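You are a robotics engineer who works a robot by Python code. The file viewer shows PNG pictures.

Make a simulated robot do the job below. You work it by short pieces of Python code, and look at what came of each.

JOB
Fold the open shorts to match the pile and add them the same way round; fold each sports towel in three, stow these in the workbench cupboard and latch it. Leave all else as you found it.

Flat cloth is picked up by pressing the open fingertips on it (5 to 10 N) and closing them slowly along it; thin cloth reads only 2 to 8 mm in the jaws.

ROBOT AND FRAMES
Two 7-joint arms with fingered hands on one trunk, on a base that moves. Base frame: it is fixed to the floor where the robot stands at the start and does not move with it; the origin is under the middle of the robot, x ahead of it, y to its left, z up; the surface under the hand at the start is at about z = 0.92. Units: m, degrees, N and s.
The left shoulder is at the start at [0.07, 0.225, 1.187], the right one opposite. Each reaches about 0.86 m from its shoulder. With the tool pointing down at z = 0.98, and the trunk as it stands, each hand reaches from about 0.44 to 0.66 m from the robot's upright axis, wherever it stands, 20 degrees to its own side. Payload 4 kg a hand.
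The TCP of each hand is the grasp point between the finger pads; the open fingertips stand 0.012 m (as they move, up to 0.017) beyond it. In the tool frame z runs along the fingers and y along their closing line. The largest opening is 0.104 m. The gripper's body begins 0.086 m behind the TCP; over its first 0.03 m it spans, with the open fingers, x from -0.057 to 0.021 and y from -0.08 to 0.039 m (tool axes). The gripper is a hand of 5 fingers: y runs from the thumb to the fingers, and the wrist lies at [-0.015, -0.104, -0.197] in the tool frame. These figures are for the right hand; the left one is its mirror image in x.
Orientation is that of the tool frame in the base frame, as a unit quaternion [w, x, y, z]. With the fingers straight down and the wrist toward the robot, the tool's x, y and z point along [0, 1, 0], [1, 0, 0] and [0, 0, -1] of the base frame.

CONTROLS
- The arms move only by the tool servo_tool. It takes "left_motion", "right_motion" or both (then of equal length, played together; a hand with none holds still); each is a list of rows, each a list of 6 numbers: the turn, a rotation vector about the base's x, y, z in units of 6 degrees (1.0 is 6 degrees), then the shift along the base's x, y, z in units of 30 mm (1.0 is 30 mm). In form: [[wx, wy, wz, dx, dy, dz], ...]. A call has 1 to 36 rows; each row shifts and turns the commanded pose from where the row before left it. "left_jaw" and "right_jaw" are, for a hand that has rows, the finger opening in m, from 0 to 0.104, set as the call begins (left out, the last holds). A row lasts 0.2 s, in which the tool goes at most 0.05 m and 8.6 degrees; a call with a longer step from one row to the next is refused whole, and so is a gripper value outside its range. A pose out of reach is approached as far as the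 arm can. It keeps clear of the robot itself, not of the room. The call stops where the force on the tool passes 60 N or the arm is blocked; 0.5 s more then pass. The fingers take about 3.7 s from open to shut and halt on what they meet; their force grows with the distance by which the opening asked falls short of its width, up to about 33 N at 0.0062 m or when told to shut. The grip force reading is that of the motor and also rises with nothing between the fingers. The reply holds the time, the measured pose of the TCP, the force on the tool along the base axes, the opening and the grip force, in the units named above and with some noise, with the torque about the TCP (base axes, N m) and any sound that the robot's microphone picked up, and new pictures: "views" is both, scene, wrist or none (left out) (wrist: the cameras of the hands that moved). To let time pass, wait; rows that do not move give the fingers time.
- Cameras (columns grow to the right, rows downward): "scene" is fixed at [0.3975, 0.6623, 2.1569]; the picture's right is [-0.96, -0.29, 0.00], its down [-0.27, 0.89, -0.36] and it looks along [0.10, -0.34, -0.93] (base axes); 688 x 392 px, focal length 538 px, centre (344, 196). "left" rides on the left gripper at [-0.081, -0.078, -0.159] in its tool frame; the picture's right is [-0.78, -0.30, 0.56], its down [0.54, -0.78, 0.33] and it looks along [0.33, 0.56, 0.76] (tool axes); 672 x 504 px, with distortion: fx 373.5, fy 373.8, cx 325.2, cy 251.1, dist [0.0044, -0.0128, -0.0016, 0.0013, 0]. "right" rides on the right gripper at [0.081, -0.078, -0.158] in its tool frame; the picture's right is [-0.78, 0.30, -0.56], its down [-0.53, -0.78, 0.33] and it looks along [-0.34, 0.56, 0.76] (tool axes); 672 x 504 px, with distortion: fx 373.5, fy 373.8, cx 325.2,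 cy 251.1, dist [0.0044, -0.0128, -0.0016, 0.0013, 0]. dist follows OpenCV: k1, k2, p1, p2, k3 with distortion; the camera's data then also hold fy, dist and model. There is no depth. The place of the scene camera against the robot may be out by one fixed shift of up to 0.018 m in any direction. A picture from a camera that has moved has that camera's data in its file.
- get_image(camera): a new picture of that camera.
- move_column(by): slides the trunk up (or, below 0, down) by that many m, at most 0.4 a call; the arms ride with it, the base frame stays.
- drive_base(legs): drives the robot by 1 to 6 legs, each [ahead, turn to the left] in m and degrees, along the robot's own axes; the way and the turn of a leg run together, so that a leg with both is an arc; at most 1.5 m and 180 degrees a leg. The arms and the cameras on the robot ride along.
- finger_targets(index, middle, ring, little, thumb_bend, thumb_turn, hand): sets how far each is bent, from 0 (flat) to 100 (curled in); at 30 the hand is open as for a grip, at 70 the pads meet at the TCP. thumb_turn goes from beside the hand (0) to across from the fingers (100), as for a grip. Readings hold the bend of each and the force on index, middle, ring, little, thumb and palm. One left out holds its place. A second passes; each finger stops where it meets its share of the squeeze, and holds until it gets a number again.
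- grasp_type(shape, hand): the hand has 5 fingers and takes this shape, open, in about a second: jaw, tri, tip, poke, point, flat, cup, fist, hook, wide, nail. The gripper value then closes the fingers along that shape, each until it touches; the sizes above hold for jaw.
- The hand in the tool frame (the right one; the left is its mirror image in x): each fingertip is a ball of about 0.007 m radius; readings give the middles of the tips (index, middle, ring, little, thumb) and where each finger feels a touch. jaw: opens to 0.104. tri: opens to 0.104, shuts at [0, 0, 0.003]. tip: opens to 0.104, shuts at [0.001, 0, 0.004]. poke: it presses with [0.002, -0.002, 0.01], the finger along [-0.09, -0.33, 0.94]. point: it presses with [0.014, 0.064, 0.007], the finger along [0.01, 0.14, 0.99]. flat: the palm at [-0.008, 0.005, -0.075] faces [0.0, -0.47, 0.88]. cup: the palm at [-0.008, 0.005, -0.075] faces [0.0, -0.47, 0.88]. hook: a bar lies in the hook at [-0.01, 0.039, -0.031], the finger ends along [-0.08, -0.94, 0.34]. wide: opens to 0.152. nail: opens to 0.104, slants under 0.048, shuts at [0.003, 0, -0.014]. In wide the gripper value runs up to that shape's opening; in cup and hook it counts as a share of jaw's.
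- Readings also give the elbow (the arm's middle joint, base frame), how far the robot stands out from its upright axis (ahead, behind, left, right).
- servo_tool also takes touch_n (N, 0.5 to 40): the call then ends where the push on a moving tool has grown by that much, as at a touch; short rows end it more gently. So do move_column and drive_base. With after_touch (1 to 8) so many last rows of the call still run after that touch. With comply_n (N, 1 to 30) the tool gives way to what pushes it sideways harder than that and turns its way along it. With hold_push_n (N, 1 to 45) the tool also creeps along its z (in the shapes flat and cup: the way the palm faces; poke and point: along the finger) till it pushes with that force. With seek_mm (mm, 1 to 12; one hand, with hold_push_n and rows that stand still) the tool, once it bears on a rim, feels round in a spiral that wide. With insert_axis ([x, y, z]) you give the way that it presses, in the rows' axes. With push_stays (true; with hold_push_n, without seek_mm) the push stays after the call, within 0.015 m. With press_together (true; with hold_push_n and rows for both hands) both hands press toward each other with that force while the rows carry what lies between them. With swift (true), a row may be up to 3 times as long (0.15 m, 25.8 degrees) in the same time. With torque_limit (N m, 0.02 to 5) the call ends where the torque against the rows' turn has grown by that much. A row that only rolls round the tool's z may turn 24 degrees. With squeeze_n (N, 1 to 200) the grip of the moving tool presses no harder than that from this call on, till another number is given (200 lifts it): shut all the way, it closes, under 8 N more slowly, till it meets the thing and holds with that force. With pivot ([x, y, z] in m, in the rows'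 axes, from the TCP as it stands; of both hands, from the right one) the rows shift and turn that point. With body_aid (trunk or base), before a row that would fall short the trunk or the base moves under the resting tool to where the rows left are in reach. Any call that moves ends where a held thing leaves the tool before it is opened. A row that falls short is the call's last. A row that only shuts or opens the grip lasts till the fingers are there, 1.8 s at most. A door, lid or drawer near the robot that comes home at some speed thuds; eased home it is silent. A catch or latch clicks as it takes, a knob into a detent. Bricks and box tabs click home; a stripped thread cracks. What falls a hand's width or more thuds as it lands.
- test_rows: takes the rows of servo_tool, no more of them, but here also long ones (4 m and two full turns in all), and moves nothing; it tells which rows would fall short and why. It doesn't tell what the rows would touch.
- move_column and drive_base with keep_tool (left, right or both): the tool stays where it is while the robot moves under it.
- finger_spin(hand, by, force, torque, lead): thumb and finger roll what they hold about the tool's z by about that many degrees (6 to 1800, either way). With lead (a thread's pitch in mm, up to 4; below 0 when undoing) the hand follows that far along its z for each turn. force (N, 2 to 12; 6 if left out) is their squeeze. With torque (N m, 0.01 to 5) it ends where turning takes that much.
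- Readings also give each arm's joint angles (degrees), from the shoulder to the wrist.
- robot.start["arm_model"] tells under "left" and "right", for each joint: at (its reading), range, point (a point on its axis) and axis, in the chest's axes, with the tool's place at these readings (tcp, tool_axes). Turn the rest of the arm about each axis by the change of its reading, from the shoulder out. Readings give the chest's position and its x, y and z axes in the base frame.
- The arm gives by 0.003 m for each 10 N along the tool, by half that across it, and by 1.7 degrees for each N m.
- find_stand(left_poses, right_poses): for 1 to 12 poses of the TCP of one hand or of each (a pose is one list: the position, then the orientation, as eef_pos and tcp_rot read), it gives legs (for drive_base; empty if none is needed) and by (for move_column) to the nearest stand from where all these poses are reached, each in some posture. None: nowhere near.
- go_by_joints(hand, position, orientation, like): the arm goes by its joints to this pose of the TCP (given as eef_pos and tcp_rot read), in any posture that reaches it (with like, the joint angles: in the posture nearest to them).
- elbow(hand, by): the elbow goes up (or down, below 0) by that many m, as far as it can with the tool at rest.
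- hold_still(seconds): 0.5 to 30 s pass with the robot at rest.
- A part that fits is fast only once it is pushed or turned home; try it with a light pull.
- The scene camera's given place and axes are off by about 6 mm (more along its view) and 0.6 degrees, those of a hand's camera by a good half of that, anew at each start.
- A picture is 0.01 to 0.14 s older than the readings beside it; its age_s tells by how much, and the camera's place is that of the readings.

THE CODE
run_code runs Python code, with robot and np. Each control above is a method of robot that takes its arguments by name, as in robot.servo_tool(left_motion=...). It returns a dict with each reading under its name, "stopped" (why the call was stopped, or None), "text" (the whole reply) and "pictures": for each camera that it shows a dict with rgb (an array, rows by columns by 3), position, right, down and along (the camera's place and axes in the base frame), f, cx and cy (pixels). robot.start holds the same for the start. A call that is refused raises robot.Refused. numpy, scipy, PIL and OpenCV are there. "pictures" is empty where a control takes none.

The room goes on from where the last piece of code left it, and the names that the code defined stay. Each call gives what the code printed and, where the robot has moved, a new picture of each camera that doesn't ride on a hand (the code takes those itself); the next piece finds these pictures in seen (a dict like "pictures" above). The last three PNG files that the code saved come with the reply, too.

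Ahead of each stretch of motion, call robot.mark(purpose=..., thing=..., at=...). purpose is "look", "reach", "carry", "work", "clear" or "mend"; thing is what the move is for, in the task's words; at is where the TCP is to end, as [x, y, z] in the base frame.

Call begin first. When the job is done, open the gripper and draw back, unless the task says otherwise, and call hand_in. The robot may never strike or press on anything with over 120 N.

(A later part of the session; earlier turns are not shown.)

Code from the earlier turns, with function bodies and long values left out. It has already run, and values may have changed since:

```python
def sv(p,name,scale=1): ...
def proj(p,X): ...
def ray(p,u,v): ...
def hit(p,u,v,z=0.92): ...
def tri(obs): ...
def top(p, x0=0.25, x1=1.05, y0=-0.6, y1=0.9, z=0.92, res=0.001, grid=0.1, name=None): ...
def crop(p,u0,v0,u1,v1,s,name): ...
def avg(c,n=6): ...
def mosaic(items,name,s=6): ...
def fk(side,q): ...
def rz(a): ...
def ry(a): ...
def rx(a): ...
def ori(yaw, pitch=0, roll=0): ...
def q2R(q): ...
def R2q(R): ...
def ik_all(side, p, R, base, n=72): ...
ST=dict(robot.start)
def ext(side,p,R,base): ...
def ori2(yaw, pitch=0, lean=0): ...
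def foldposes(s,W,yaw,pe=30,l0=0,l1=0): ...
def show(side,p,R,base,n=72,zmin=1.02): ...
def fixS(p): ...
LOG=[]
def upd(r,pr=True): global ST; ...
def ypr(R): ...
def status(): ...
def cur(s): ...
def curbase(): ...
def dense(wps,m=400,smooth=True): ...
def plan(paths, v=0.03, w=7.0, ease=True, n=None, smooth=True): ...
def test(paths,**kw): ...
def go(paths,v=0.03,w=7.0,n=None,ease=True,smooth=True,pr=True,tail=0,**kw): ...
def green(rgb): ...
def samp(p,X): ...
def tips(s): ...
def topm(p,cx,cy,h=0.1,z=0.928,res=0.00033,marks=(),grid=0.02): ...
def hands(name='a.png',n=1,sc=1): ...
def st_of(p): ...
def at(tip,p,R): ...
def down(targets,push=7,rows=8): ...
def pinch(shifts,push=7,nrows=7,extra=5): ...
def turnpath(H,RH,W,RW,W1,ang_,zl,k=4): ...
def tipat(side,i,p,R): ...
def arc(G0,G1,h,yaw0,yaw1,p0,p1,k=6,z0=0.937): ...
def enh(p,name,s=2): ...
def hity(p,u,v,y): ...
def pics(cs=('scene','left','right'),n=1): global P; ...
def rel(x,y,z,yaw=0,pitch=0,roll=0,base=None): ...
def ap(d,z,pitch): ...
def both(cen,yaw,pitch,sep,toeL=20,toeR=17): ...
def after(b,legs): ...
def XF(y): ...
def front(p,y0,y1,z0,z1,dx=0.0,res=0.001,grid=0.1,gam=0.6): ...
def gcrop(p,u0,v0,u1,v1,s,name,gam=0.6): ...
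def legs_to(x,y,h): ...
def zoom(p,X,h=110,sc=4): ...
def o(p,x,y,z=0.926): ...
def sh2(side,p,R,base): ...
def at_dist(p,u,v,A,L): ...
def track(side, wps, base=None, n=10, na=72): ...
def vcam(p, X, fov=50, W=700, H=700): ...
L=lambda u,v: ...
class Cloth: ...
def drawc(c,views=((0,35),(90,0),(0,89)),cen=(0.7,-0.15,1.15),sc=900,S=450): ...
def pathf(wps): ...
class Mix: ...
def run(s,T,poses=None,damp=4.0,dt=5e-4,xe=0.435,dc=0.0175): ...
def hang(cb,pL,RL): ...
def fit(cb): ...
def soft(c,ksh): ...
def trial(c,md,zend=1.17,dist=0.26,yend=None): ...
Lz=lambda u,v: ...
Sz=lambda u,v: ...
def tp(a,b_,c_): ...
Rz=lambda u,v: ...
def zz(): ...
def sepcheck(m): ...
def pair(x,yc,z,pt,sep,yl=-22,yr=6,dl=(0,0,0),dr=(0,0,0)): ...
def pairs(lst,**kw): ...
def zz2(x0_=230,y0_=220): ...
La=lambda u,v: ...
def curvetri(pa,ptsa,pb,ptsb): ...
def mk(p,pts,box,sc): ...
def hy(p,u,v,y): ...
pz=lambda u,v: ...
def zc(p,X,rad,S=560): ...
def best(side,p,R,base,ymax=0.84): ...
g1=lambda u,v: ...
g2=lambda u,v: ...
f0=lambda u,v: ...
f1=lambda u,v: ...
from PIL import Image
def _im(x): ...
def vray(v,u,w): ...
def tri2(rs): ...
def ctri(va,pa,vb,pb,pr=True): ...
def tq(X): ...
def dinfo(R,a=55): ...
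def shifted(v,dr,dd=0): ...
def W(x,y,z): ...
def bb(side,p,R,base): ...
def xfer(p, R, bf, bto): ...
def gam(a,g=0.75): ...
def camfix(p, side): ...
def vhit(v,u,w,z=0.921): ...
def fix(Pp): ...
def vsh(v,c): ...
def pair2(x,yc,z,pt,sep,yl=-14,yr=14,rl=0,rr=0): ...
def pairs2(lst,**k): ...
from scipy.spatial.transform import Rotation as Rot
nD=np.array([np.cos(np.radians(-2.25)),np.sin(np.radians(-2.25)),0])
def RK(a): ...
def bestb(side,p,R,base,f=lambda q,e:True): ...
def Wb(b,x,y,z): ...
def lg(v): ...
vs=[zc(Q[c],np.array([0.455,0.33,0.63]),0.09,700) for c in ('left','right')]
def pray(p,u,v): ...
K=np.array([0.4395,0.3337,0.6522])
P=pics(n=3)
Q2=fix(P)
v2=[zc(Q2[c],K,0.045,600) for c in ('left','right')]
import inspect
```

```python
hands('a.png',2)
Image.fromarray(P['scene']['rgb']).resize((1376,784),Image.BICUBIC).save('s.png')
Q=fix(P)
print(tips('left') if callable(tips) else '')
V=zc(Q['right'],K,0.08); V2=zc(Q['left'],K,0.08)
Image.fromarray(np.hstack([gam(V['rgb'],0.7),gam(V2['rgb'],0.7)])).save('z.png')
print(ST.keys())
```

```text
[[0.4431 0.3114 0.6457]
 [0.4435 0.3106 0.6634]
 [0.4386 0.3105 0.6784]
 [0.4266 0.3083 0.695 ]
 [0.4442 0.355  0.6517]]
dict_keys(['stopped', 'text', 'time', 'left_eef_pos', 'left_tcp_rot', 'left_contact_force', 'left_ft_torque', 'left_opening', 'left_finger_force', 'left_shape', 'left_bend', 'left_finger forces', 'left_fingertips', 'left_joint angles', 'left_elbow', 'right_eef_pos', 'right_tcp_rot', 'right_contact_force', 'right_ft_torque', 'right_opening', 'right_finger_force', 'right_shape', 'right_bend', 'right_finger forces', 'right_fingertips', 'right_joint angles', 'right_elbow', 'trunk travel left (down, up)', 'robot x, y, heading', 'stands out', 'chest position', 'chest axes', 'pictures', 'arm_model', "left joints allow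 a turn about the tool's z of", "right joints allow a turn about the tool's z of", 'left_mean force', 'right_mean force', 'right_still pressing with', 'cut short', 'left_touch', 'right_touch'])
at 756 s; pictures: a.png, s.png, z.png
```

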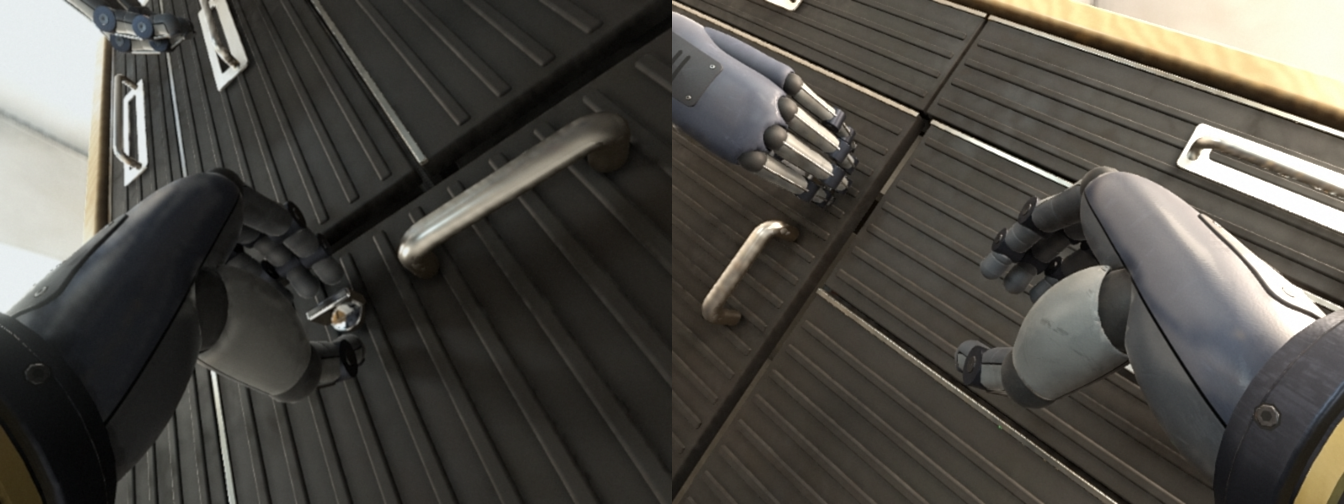

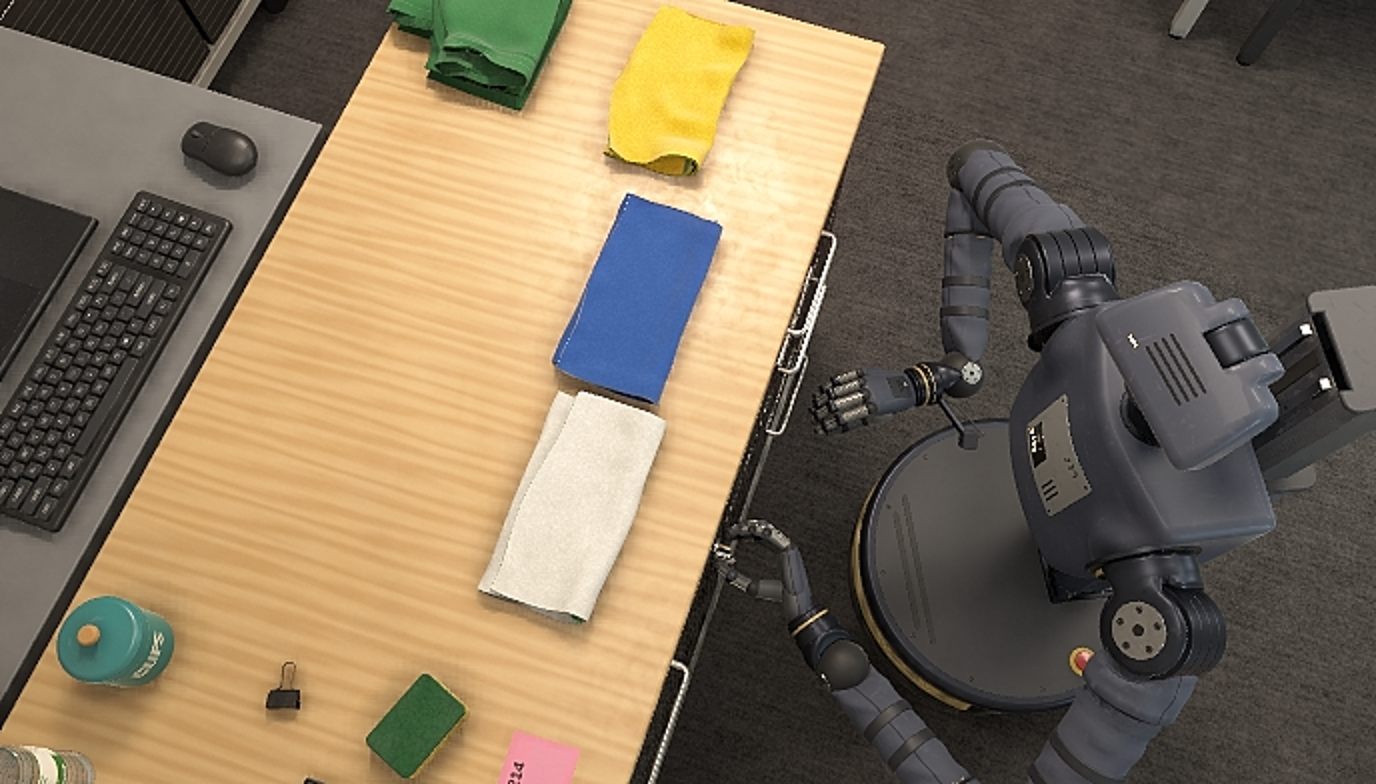

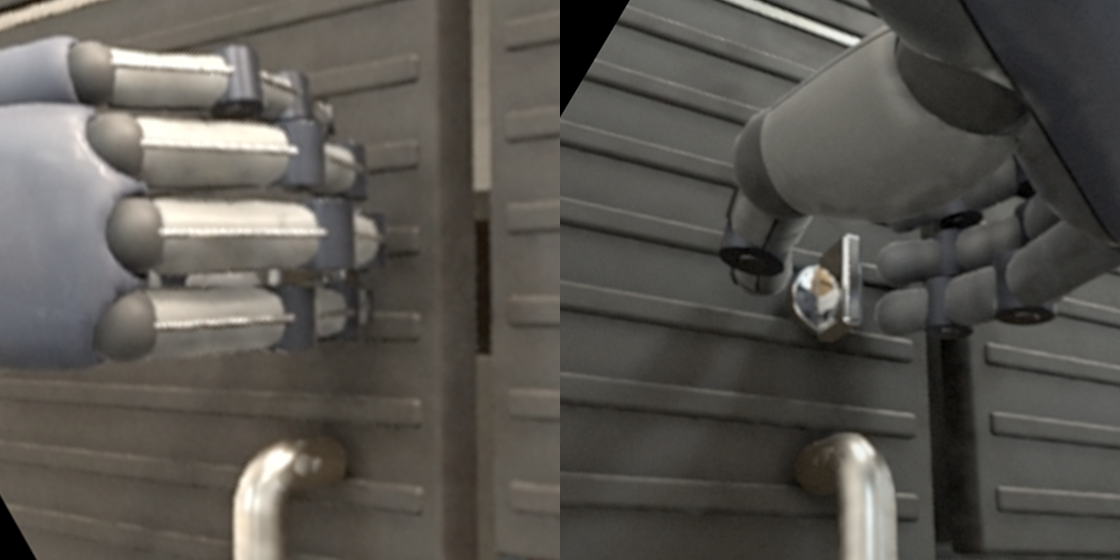

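```python
robot.mark(purpose='work',thing='cupboard latch',at=K.tolist())
r=upd(robot.servo_tool(left_motion=[[0]*6]*4,left_jaw=0.0))
print(r['text'][-900:])
print(tips('left'))
```

```text
t 757.6 stopped: None base [-0.0334, 0.1078, 23.7] chest z 0.9381
  left [0.4402, 0.3338, 0.6524] z=[ 1.   -0.04  0.  ] y=[-0.04 -1.    0.  ] F [-2.5, -1.0, -4.9] open 0.0023 gf 32.9 ff [18.6, 9.9, 0.0, 0.0, 29.0, 0.1] q [40, 46, -77, 105, -140, -14, 100] elb [-0.002, 0.61, 0.753]
  right [0.3503, 0.1096, 0.6402] z=[ 0.72  0.51 -0.47] y=[0.39 0.28 0.88] F [1.8, 0.7, 0.9] open 0.036 gf 0.0 ff [0.0, 0.0, 0.0, 0.0, 0.1, 0.0] q [-1, 59, -75, 131, -94, -71, 112] elb [0.233, -0.318, 0.751]
096, 0.6402]
right_tcp_rot: [0.235, 0.393, 0.763, 0.456]
right_contact_force: [1.8, 0.7, 0.9]
right_mean force: [1.7, 0.69, 0.93]
right_ft_torque: [0.08, 0.11, 0.29]
right_opening: 0.036
right_finger_force: 0.0
right_shape: jaw
right_bend: [56.0, 56.0, 57.0, 57.0, 56.0, 100.0]
right_finger forces: [0.0, 0.0, 0.0, 0.0, 0.1, 0.0]
right_fingertips: [[0.0058, 0.0247, 0.0041], [-0.0108, 0.025, 0.004], [-0.0264, 0.025, -0.0001], [-0.0433, 0.0272, -0.0116], [0.0002, -0.0256, 0.0035]]
right_joint angles: [-1.0, 58.8, -74.7, 130.6, -93.5, -70.6, 111.6]
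right_elbow: [0.233, -0.318, 0.751]
left joints allow a turn about the tool's z of: [70.0, -270.0]
trunk travel left (down, up): [-0.433, 0.507]
robot x, y, heading: [-0.0334, 0.1078, 23.7]
stands out: [0.54, 0.27, 0.52, 0.56]
chest position: [-0.0328, 0.1085, 0.9381]
chest axes: [[0.915, 0.4034, -0.0001], [-0.4034, 0.915, 0.0], [0.0001, 0.0, 1.0]]
[[0.4444 0.3246 0.6453]
 [0.4439 0.323  0.6628]
 [0.4401 0.3309 0.6799]
 [0.4272 0.3277 0.6937]
 [0.4419 0.3389 0.6526]]
at 758 s; pictures: scene
```

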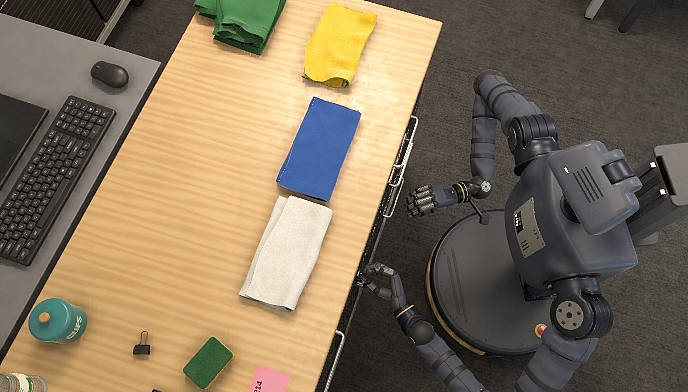

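```python
robot.mark(purpose='work',thing='cupboard door',at=(K-nD*0.008).tolist())
d=(-nD*0.002/0.03).tolist()
r=upd(robot.servo_tool(left_motion=[[0,0,0]+d]*4+[[0]*6]*2,touch_n=7))
print(r['text'][:700])
```

```text
t 759.0 stopped: None base [-0.0334, 0.1078, 23.7] chest z 0.9381
  left [0.4329, 0.3343, 0.6522] z=[ 1.   -0.04  0.  ] y=[-0.04 -1.    0.  ] F [1.2, -0.5, -5.5] open 0.0023 gf 33.1 ff [18.0, 9.7, 0.1, 0.0, 29.3, 0.0] q [39, 46, -77, 106, -140, -14, 99] elb [-0.009, 0.612, 0.753]
  right [0.3504, 0.1096, 0.6401] z=[ 0.72  0.51 -0.47] y=[0.39 0.28 0.88] F [1.7, 0.8, 1.0] open 0.036 gf 0.1 ff [0.0, 0.0, 0.0, 0.0, 0.0, 0.0] q [-1, 59, -75, 131, -94, -71, 112] elb [0.233, -0.318, 0.751]
time: 759.0
left_eef_pos: [0.4329, 0.3343, 0.6522]
left_tcp_rot: [0.014, 0.707, -0.012, 0.707]
left_contact_force: [1.2, -0.5, -5.5]
left_mean force: [1.11, -0.46, -5.0]
left_ft_torque: [-0.41, -1.0, 0.27]
left_opening: 0.0023
left_finger_force: 33.1
left_shape: jaw
left_bend: [68.0, 68.0, 71.0, 71.0, 71.0, 100.0]
left_finger forces: [18.0, 9.7, 0.1, 0.0, 29.3, 0.0]
left_fingertips: [[-0.0071, 0.009, 0.0045], [0.0104, 0.0107, 0.0041], [0.0275, 0.0029, 0.0001], [0.0413, 0.0066, -0.0127], [0.0002, -0.0052, 0.0015]]
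left_touch: [[-0.0073, 0.0041, 0.0037], [0.0112, 0.0046, 0.004], -, -, [0.0002, 0.0003, 0.0019]]
left_joint angles: [38.9, 46.5, -76.6, 106.2, -139.8, -14.0, 99.4]
left_elbow: [-0.0
at 759 s; pictures: scene
```

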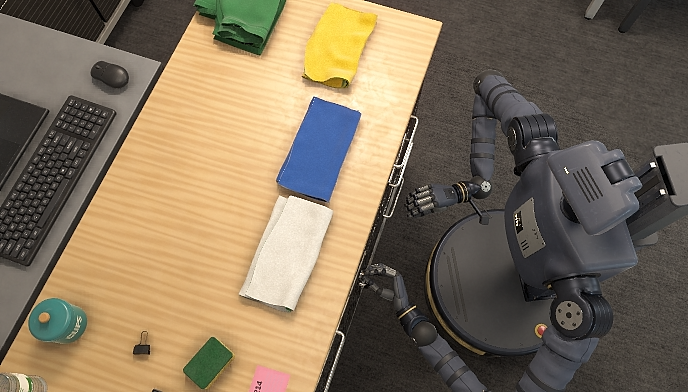

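```python
Q0=Q
hands('a.png',2); Q=fix(P)
X=np.array([0.45,0.31,0.63])
Image.fromarray(np.vstack([np.hstack([gam(zc(q['right'],X,0.1)['rgb'],0.7),gam(zc(q['left'],K,0.06)['rgb'],0.7)]) for q in (Q0,Q)])).save('z.png')
```

```text
at 759 s; pictures: a.png, z.png
```

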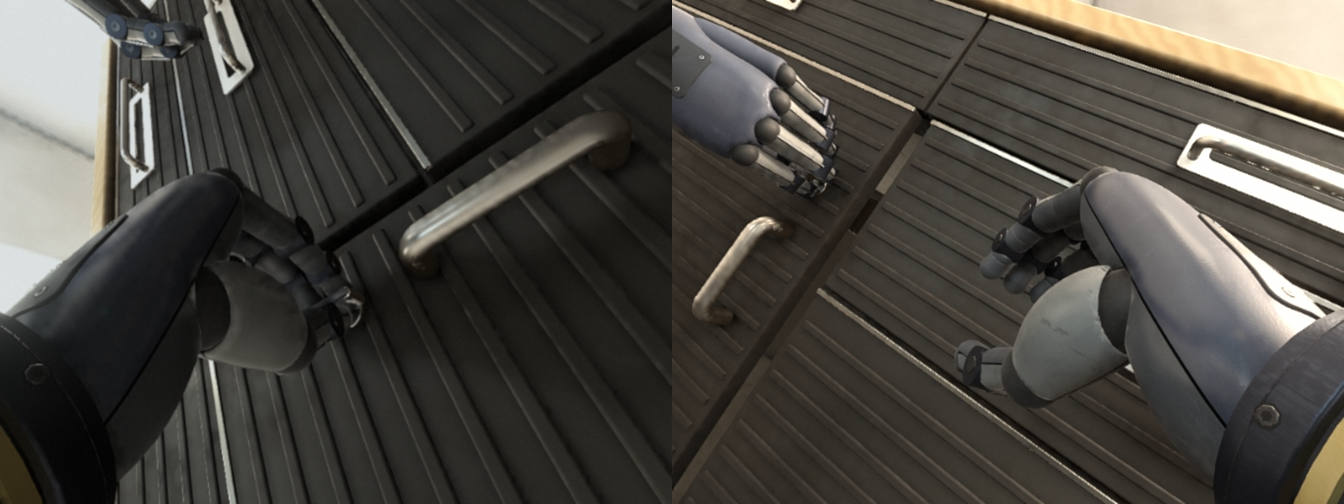

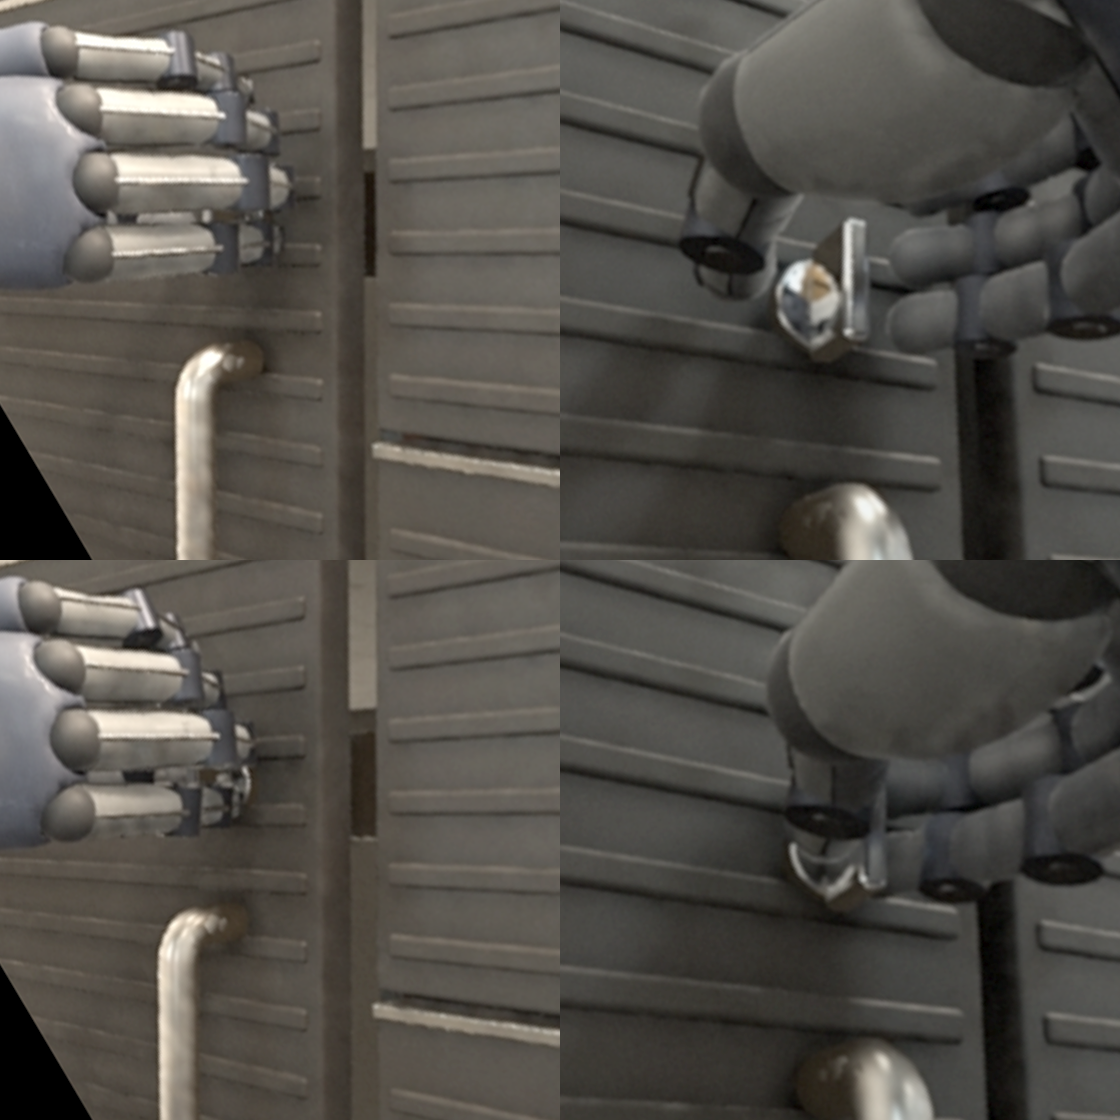

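```python
H=np.array([0.487,0.885,0])
def dpose(p,R,th,H=H):
    Rz=Rot.from_rotvec([0,0,-np.radians(th)]).as_matrix()
    return (H+Rz@(p-H),Rz@R)
p0,R0_=cur('left')
for th in (12,15,18,22,26):
    wp=[dpose(p0,R0_,t) for t in np.linspace(0,th,5)[1:]]
    t=robot.test_rows(**plan({'left':wp},v=0.02))['text']; print(th,wp[-1][0].round(3),t[:200].replace('\n',' '))
track('left',[dpose(p0,R0_,t) for t in np.linspace(0,22,5)[1:]],n=5)
am=robot.start['arm_model']['left']; print(am)
print(robot.start['chest position'])
```

```text
12 [0.32  0.358 0.652] every row is in reach left fingertips at the last pose, as now bent (base frame): [[0.32, 0.348, 0.645], [0.32, 0.347, 0.663], [0.318, 0.355, 0.679], [0.306, 0.355, 0.694], [0.322, 0.362, 0.652]]
15 [0.292 0.367 0.652] every row is in reach left fingertips at the last pose, as now bent (base frame): [[0.293, 0.357, 0.645], [0.292, 0.356, 0.663], [0.291, 0.364, 0.679], [0.278, 0.365, 0.694], [0.295, 0.371, 0.652]]
18 [0.265 0.378 0.652] every row is in reach left fingertips at the last pose, as now bent (base frame): [[0.265, 0.368, 0.645], [0.265, 0.367, 0.663], [0.263, 0.375, 0.679], [0.251, 0.376, 0.694], [0.268, 0.382, 0.652]]
22 [0.231 0.395 0.652] every row is in reach left fingertips at the last pose, as now bent (base frame): [[0.23, 0.385, 0.645], [0.229, 0.384, 0.663], [0.228, 0.392, 0.679], [0.216, 0.394, 0.694], [0.233, 0.398, 0.652]]
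26 [0.197 0.414 0.652] every row is in reach left fingertips at the last pose, as now bent (base frame): [[0.195, 0.404, 0.645], [0.195, 0.403, 0.663], [0.195, 0.411, 0.679], [0.183, 0.414, 0.694], [0.2, 0.417, 0.652]]
   (array([0.39, 0.34, 0.65]), 28, [47, 54, -90, 110, -136, -22, 98], array([-0.02,  0.64,  0.79]))
   (array([0.35, 0.35, 0.65]), 22, [53, 60, -99, 113, -142, -29, 103], array([-0.04,  0.65,  0.82]))
   (array([0.31, 0.36, 0.65]), 24, [69, 63, -121, 114, -140, -39, 101], array([-0.04,  0.66,  0.87]))
   (array([0.27, 0.38, 0.65]), 13, [72, 68, -126, 114, -151, -45, 109], array([-0.06,  0.67,  0.88]))
   (array([0.23, 0.39, 0.65]), 4, [76, 73, -132, 113, -160, -53, 114], array([-0.09,  0.67,  0.9 ]))
{'at': [76.87, 63.56, -43.37, 114.67, 71.64, -97.89, 41.14], 'range': [[-66.0, 170.0], [-23.0, 147.0], [-147.0, 147.0], [2.0, 144.0], [-164.0, 164.0], [-115.0, 115.0], [-172.0, 172.0]], 'point': [[0.0698, 0.1549, 0.0001], [0.0698, 0.2249, 0.0001], [0.1127, 0.3135, -0.0099], [0.2282, 0.5143, -0.0219], [0.2933, 0.4633, 0.0365], [0.4015, 0.326, 0.1542], [0.4346, 0.3259, 0.1103]], 'axis': [[0.0, -1.0, -0.0001], [0.227, -0.0001, 0.9739], [-0.4337, -0.8954, 0.101], [0.478, -0.3237, -0.8165], [-0.5131, 0.6516, -0.5587], [-0.526, -0.7531, -0.3953], [-0.6014, 0.0007, 0.7989]], 'slides': [False, False, False, False, False, False, False], 'tcp': [0.5058, 0.3108, -0.0431], 'tool_axes': [[0.0005, 1.0, -0.0005], [1.0, -0.0005, -0.0005], [-0.0005, -0.0005, -1.0]]}
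[0.0002, 0.0001, 1.1868]
at 759 s; pictures: scene
```

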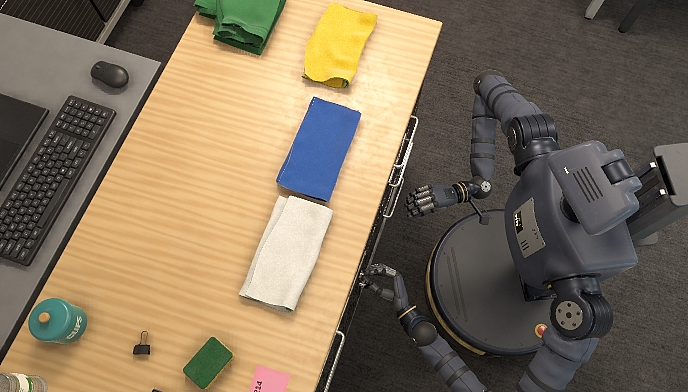

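```python
robot.mark(purpose='work',thing='cupboard door',at=dpose(p0,R0_,15)[0].round(3).tolist())
r=go({'left':[dpose(p0,R0_,t) for t in (1.5,3)]},v=0.005,ease=False,touch_n=9)
if not r['stopped']:
    r=go({'left':[dpose(p0,R0_,t) for t in (6,9,12,15)]},v=0.014,comply_n=8)
print(r['stopped'])
hands('a.png',2); Q=fix(P)
```

```text
t 760.8 stopped: None base [-0.0334, 0.1078, 23.7] chest z 0.9381
  left [0.4028, 0.3374, 0.6516] z=[ 1.   -0.09 -0.  ] y=[-0.09 -1.   -0.  ] F [-0.1, 0.0, -4.9] open 0.0017 gf 32.5 ff [18.0, 11.1, 0.0, 0.0, 29.5, 0.0] q [42, 51, -82, 109, -142, -18, 102] elb [-0.022, 0.628, 0.775]
  right [0.3503, 0.1097, 0.6402] z=[ 0.72  0.51 -0.47] y=[0.39 0.28 0.88] F [1.7, 0.8, 0.8] open 0.036 gf 0.1 ff [0.0, 0.0, 0.1, 0.1, 0.1, 0.0] q [-1, 59, -75, 131, -94, -71, 112] elb [0.233, -0.318, 0.751]
t 763.5 stopped: None base [-0.0334, 0.1078, 23.7] chest z 0.9381
  left [0.291, 0.3653, 0.6523] z=[ 0.96 -0.3  -0.  ] y=[-0.3  -0.96  0.01] F [-0.3, -3.9, -3.6] open 0.0013 gf 32.9 ff [19.7, 12.1, 0.0, 0.0, 28.2, 0.0] q [52, 68, -101, 115, -158, -37, 116] elb [-0.08, 0.66, 0.847]
  right [0.3502, 0.1094, 0.6403] z=[ 0.72  0.51 -0.47] y=[0.39 0.28 0.88] F [1.7, 0.6, 1.0] open 0.036 gf 0.0 ff [0.1, 0.0, 0.1, 0.1, 0.1, 0.0] q [-1, 59, -75, 131, -94, -71, 112] elb [0.233, -0.318, 0.751]
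None
at 763 s; pictures: scene, a.png
```

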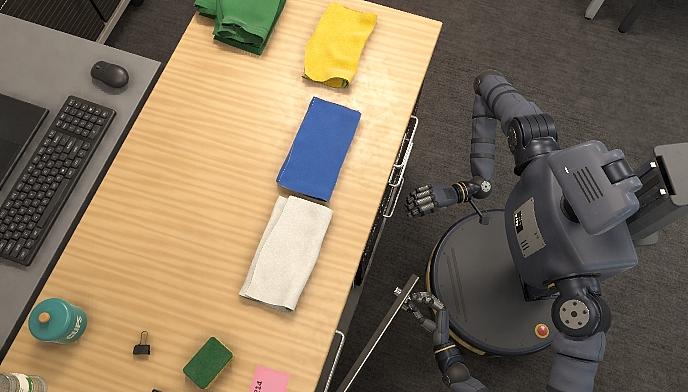

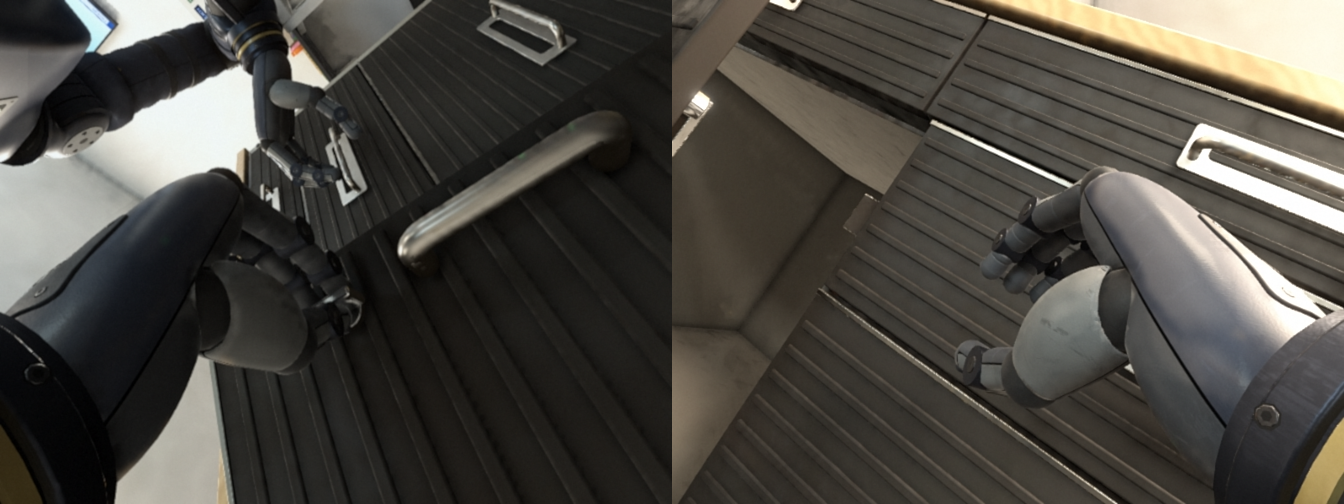

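```python
pics(('scene','right'),4); Q=fix(P)
pl=cur('left')[0]
a=zc(Q['scene'],pl+[0.04,0,0],0.12); b=zc(Q['right'],pl+[0.05,-0.01,0],0.08)
Image.fromarray(np.hstack([gam(a['rgb'],0.7),gam(b['rgb'],0.7)])).save('z.png')
Image.fromarray(gam(P['right']['rgb'],0.6)).resize((1344,1008),Image.BICUBIC).save('r.png')
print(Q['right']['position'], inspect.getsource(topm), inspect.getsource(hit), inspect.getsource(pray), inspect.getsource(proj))
topm(Q['scene'],0.35,0.55,0.3,0.762,0.0008)
```

```text
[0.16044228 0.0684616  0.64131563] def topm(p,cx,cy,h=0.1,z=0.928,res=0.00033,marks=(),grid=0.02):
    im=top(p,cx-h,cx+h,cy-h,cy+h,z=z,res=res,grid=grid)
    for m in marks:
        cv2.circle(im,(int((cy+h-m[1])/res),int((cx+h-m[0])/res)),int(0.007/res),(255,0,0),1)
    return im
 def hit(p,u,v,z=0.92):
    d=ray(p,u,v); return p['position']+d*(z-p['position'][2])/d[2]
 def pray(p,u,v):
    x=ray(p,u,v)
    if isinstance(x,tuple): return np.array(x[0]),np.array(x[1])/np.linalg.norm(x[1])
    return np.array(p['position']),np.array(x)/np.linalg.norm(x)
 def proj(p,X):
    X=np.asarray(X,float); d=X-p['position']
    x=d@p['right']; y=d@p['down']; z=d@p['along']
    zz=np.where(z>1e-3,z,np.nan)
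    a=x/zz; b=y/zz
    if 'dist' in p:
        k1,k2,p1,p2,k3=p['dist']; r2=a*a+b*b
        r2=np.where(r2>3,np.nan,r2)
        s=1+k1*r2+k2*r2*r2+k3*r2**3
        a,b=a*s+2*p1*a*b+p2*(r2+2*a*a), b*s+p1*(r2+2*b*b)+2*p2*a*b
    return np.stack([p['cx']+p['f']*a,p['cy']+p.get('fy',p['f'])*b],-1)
at 763 s; pictures: z.png, r.png
```

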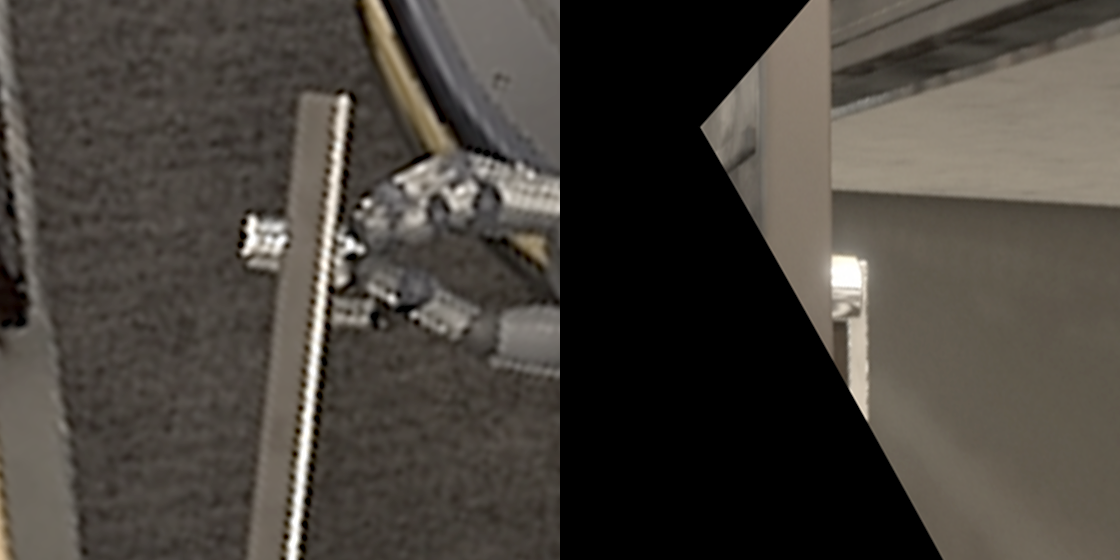

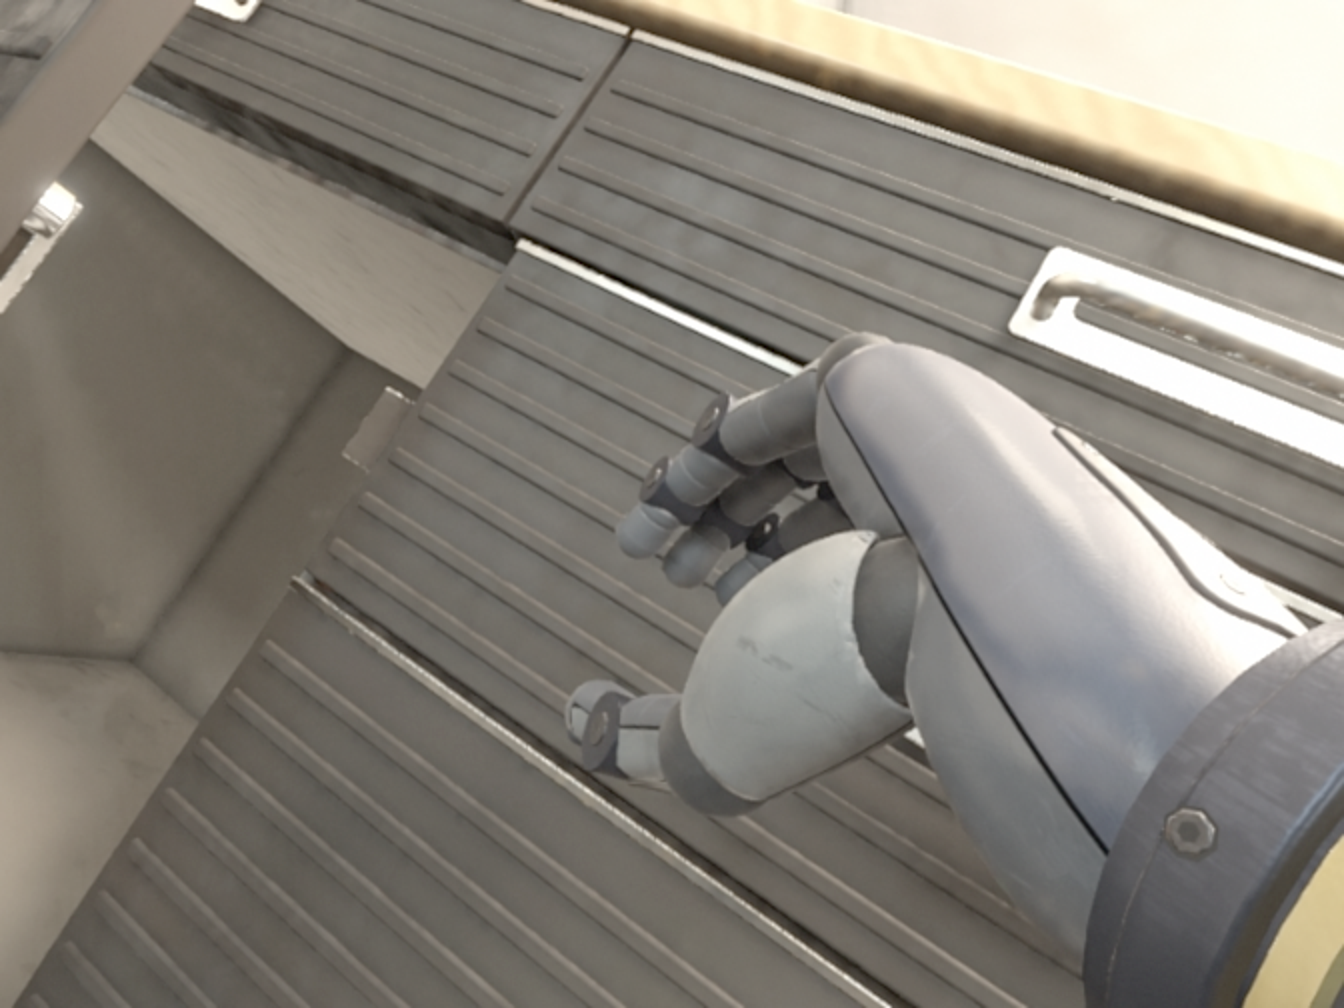

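```python
im=topm(Q['scene'],0.35,0.5,0.25,0.762,0.0005); Image.fromarray(gam(im,0.8)).save('t.png')
for nm,(u,v) in dict(topc=(345,345),botc=(132,660),floorL=(0,652),floorB=(197,720),ceilL=(92,137),ceilB=(420,388)).items():
    o,d=pray(Q['right'],u/2,v/2)
    print(nm,d.round(3),[ (y,(o+d*(y-o[1])/d[1]).round(3)) for y in (0.80,0.85,0.87)])
```

```text
topc [0.757 0.648 0.085] [(0.8, array([1.015, 0.8  , 0.737])), (0.85, array([1.073, 0.85 , 0.744])), (0.87, array([1.097, 0.87 , 0.747]))]
botc [ 0.721  0.607 -0.334] [(0.8, array([1.029, 0.8  , 0.239])), (0.85, array([1.089, 0.85 , 0.212])), (0.87, array([1.113, 0.87 , 0.201]))]
floorL [ 0.639  0.674 -0.372] [(0.8, array([0.854, 0.8  , 0.238])), (0.85, array([0.901, 0.85 , 0.21 ])), (0.87, array([0.92 , 0.87 , 0.199]))]
floorB [ 0.768  0.53  -0.36 ] [(0.8, array([1.221, 0.8  , 0.144])), (0.85, array([1.293, 0.85 , 0.11 ])), (0.87, array([1.322, 0.87 , 0.097]))]
ceilL [0.525 0.844 0.11 ] [(0.8, array([0.616, 0.8  , 0.737])), (0.85, array([0.647, 0.85 , 0.744])), (0.87, array([0.659, 0.87 , 0.746]))]
ceilB [0.817 0.569 0.093] [(0.8, array([1.211, 0.8  , 0.761])), (0.85, array([1.283, 0.85 , 0.769])), (0.87, array([1.311, 0.87 , 0.772]))]
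at 763 s; pictures: t.png
```

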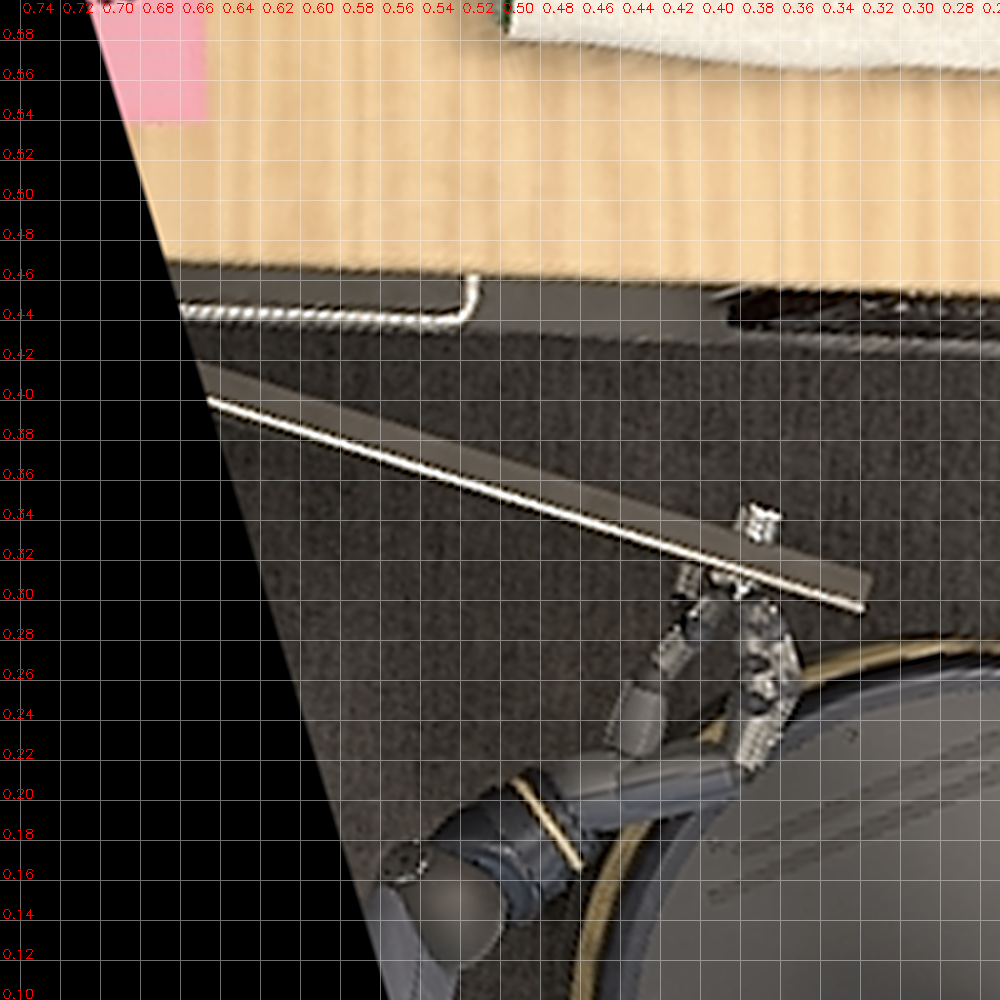

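```python
import re
for t in LOG[-22:]:
    g=lambda k:(re.search(k+r': (.*)',t) or [0,''])[1]
    print(g('time'),g('left_eef_pos'),g('left_joint angles'),'|',g('right_eef_pos'),g('right_joint angles'),g('robot x, y, heading'),g('chest position')[-8:])
print(tips('right'))
```

```text
693.6 [0.761, 0.5149, 1.043] [74.1, 28.9, -72.7, 69.0, 53.8, -50.4, 27.8] | [0.7514, 0.2889, 1.043] [60.7, 27.3, -55.1, 68.6, 65.0, -41.4, 36.9] [0.0156, 0.3686, 0.0]  1.2819]
698.1 [0.7807, 0.5144, 1.0426] [74.9, 25.5, -72.2, 61.9, 56.1, -48.8, 23.3] | [0.7718, 0.2883, 1.0431] [63.2, 24.5, -55.8, 61.3, 69.2, -40.3, 31.4] [0.0156, 0.3686, 0.0]  1.2819]
704.9 [0.5979, 0.5203, 0.9568] [29.6, 48.1, -59.4, 111.0, -22.0, -38.0, 77.6] | [0.5891, 0.2954, 0.956] [19.5, 35.4, -46.1, 109.2, -12.2, -32.4, 68.5] [0.0156, 0.3686, 0.0]  1.2829]
706.0 [0.5865, 0.5216, 0.9551] [26.8, 48.8, -58.2, 112.7, -25.3, -38.1, 79.2] | [0.5772, 0.2956, 0.9557] [17.0, 35.8, -45.3, 110.9, -15.1, -31.5, 69.5] [0.0156, 0.3686, 0.0]  1.2822]
709.9 [0.5249, 0.5178, 0.9697] [13.4, 50.9, -54.1, 123.0, -43.2, -43.7, 87.0] | [0.5162, 0.2976, 0.969] [1.0, 28.8, -41.8, 122.0, -41.7, -41.5, 68.6] [0.0156, 0.3686, 0.0]  1.2827]
713.1 [0.4566, 0.5062, 0.9138] [0.0, 45.9, -58.8, 118.7, -73.6, -52.3, 103.0] | [0.4482, 0.2965, 0.9135] [-13.6, 24.2, -45.4, 116.7, -79.5, -44.3, 87.1] [0.0156, 0.3686, 0.0]  1.2824]
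715.0 [0.4581, 0.5115, 0.9579] [0.5, 49.1, -56.3, 126.9, -65.9, -53.0, 95.8] | [0.4482, 0.297, 0.9572] [-13.4, 24.1, -44.5, 124.6, -70.9, -45.7, 75.8] [0.0156, 0.3686, 0.0]  1.2824]
719.7 [0.4531, 0.5038, 0.952] [-0.2, 47.5, -57.0, 126.2, -67.5, -53.4, 95.6] | [0.4433, 0.2967, 0.9526] [-14.4, 24.3, -44.7, 124.3, -72.7, -45.5, 77.4] [0.0156, 0.3686, 0.0]  1.2824]
723.6 [0.6449, 0.5074, 0.9663] [60.2, 22.9, -55.5, 73.9, 48.4, -84.3, 28.2] | [0.6362, 0.2892, 0.9657] [53.1, 11.8, -43.1, 74.7, 32.1, -92.7, 31.1] [0.0156, 0.3686, 0.0]  1.2818]
725.6 [0.6566, 0.5136, 0.9845] [70.4, 11.7, -56.4, 46.5, 54.7, -93.6, 16.3] | [0.6478, 0.2829, 0.985] [66.5, 4.7, -45.7, 47.6, 42.5, -98.3, 23.2] [0.0156, 0.3686, 0.0]  1.2821]
728.1 [0.6564, 0.5131, 0.9818] [67.4, 13.8, -52.0, 51.2, 50.4, -97.0, 48.1] | [0.6471, 0.2825, 0.9816] [64.4, 8.4, -47.0, 54.0, 43.5, -100.5, 56.7] [0.0156, 0.3686, 0.0]  1.2821]
729.7 [0.6584, 0.5109, 0.9691] [64.5, 16.1, -53.8, 58.7, 47.5, -92.8, 46.5] | [0.6478, 0.2847, 0.9697] [62.1, 9.9, -49.5, 59.8, 40.6, -97.2, 54.4] [0.0156, 0.3686, 0.0]  1.2822]
733.2 [0.6544, 0.5285, 1.0499] [61.3, 32.5, -54.8, 93.9, 39.2, -82.8, 44.7] | [0.6453, 0.2682, 1.0495] [58.8, 23.6, -52.5, 94.5, 30.0, -90.8, 51.1] [0.0156, 0.3686, 0.0]  1.2822]
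736.4 [0.4257, 0.4428, 1.0203] [3.3, 45.2, -64.5, 118.9, -110.8, -54.9, 126.6] | [0.3698, 0.2185, 0.9853] [-1.0, 58.8, -74.8, 130.6, -93.7, -70.7, 111.7] [0.0156, 0.3686, 0.0]  1.2832]
744.5 [0.3119, 0.3374, 1.0199] [3.4, 45.1, -64.5, 118.8, -110.8, -54.8, 126.6] | [0.3501, 0.1094, 0.9851] [-1.0, 58.8, -74.7, 130.6, -93.6, -70.6, 111.6] [-0.0334, 0.1078, 23.6]  1.2832]
749.1 [0.3114, 0.3373, 0.6756] [3.4, 45.2, -64.6, 118.9, -110.7, -54.8, 126.5] | [0.3504, 0.1095, 0.6411] [-1.0, 58.9, -74.6, 130.7, -93.5, -70.6, 111.5] [-0.0334, 0.1078, 23.7]  0.9384]
753.2 [0.3935, 0.3369, 0.6513] [33.3, 51.4, -74.1, 112.0, -141.0, -14.6, 97.6] | [0.3503, 0.1096, 0.6402] [-1.0, 58.8, -74.7, 130.6, -93.5, -70.6, 111.6] [-0.0334, 0.1078, 23.7]  0.9381]
755.6 [0.44, 0.3335, 0.6518] [39.6, 45.4, -76.8, 105.0, -139.9, -13.9, 99.8] | [0.3503, 0.1096, 0.6402] [-1.0, 58.8, -74.7, 130.6, -93.5, -70.6, 111.6] [-0.0334, 0.1078, 23.7]  0.9381]
757.6 [0.4402, 0.3338, 0.6524] [39.9, 45.5, -77.0, 104.9, -140.0, -14.1, 100.1] | [0.3503, 0.1096, 0.6402] [-1.0, 58.8, -74.7, 130.6, -93.5, -70.6, 111.6] [-0.0334, 0.1078, 23.7]  0.9381]
759.0 [0.4329, 0.3343, 0.6522] [38.9, 46.5, -76.6, 106.2, -139.8, -14.0, 99.4] | [0.3504, 0.1096, 0.6401] [-1.0, 58.8, -74.7, 130.6, -93.5, -70.6, 111.6] [-0.0334, 0.1078, 23.7]  0.9381]
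760.8 [0.4028, 0.3374, 0.6516] [41.8, 51.4, -82.4, 109.2, -141.7, -18.2, 102.0] | [0.3503, 0.1097, 0.6402] [-1.0, 58.8, -74.7, 130.6, -93.5, -70.6, 111.6] [-0.0334, 0.1078, 23.7]  0.9381]
763.5 [0.291, 0.3653, 0.6523] [51.5, 67.9, -100.6, 114.8, -158.2, -37.4, 115.6] | [0.3502, 0.1094, 0.6403] [-1.0, 58.8, -74.7, 130.6, -93.5, -70.6, 111.6] [-0.0334, 0.1078, 23.7]  0.9381]
[[0.3593 0.123  0.6601]
 [0.369  0.1095 0.6604]
 [0.3751 0.0947 0.6624]
 [0.3775 0.0757 0.6698]
 [0.3427 0.1043 0.6161]]
at 763 s; pictures: none, as the robot has not moved
```

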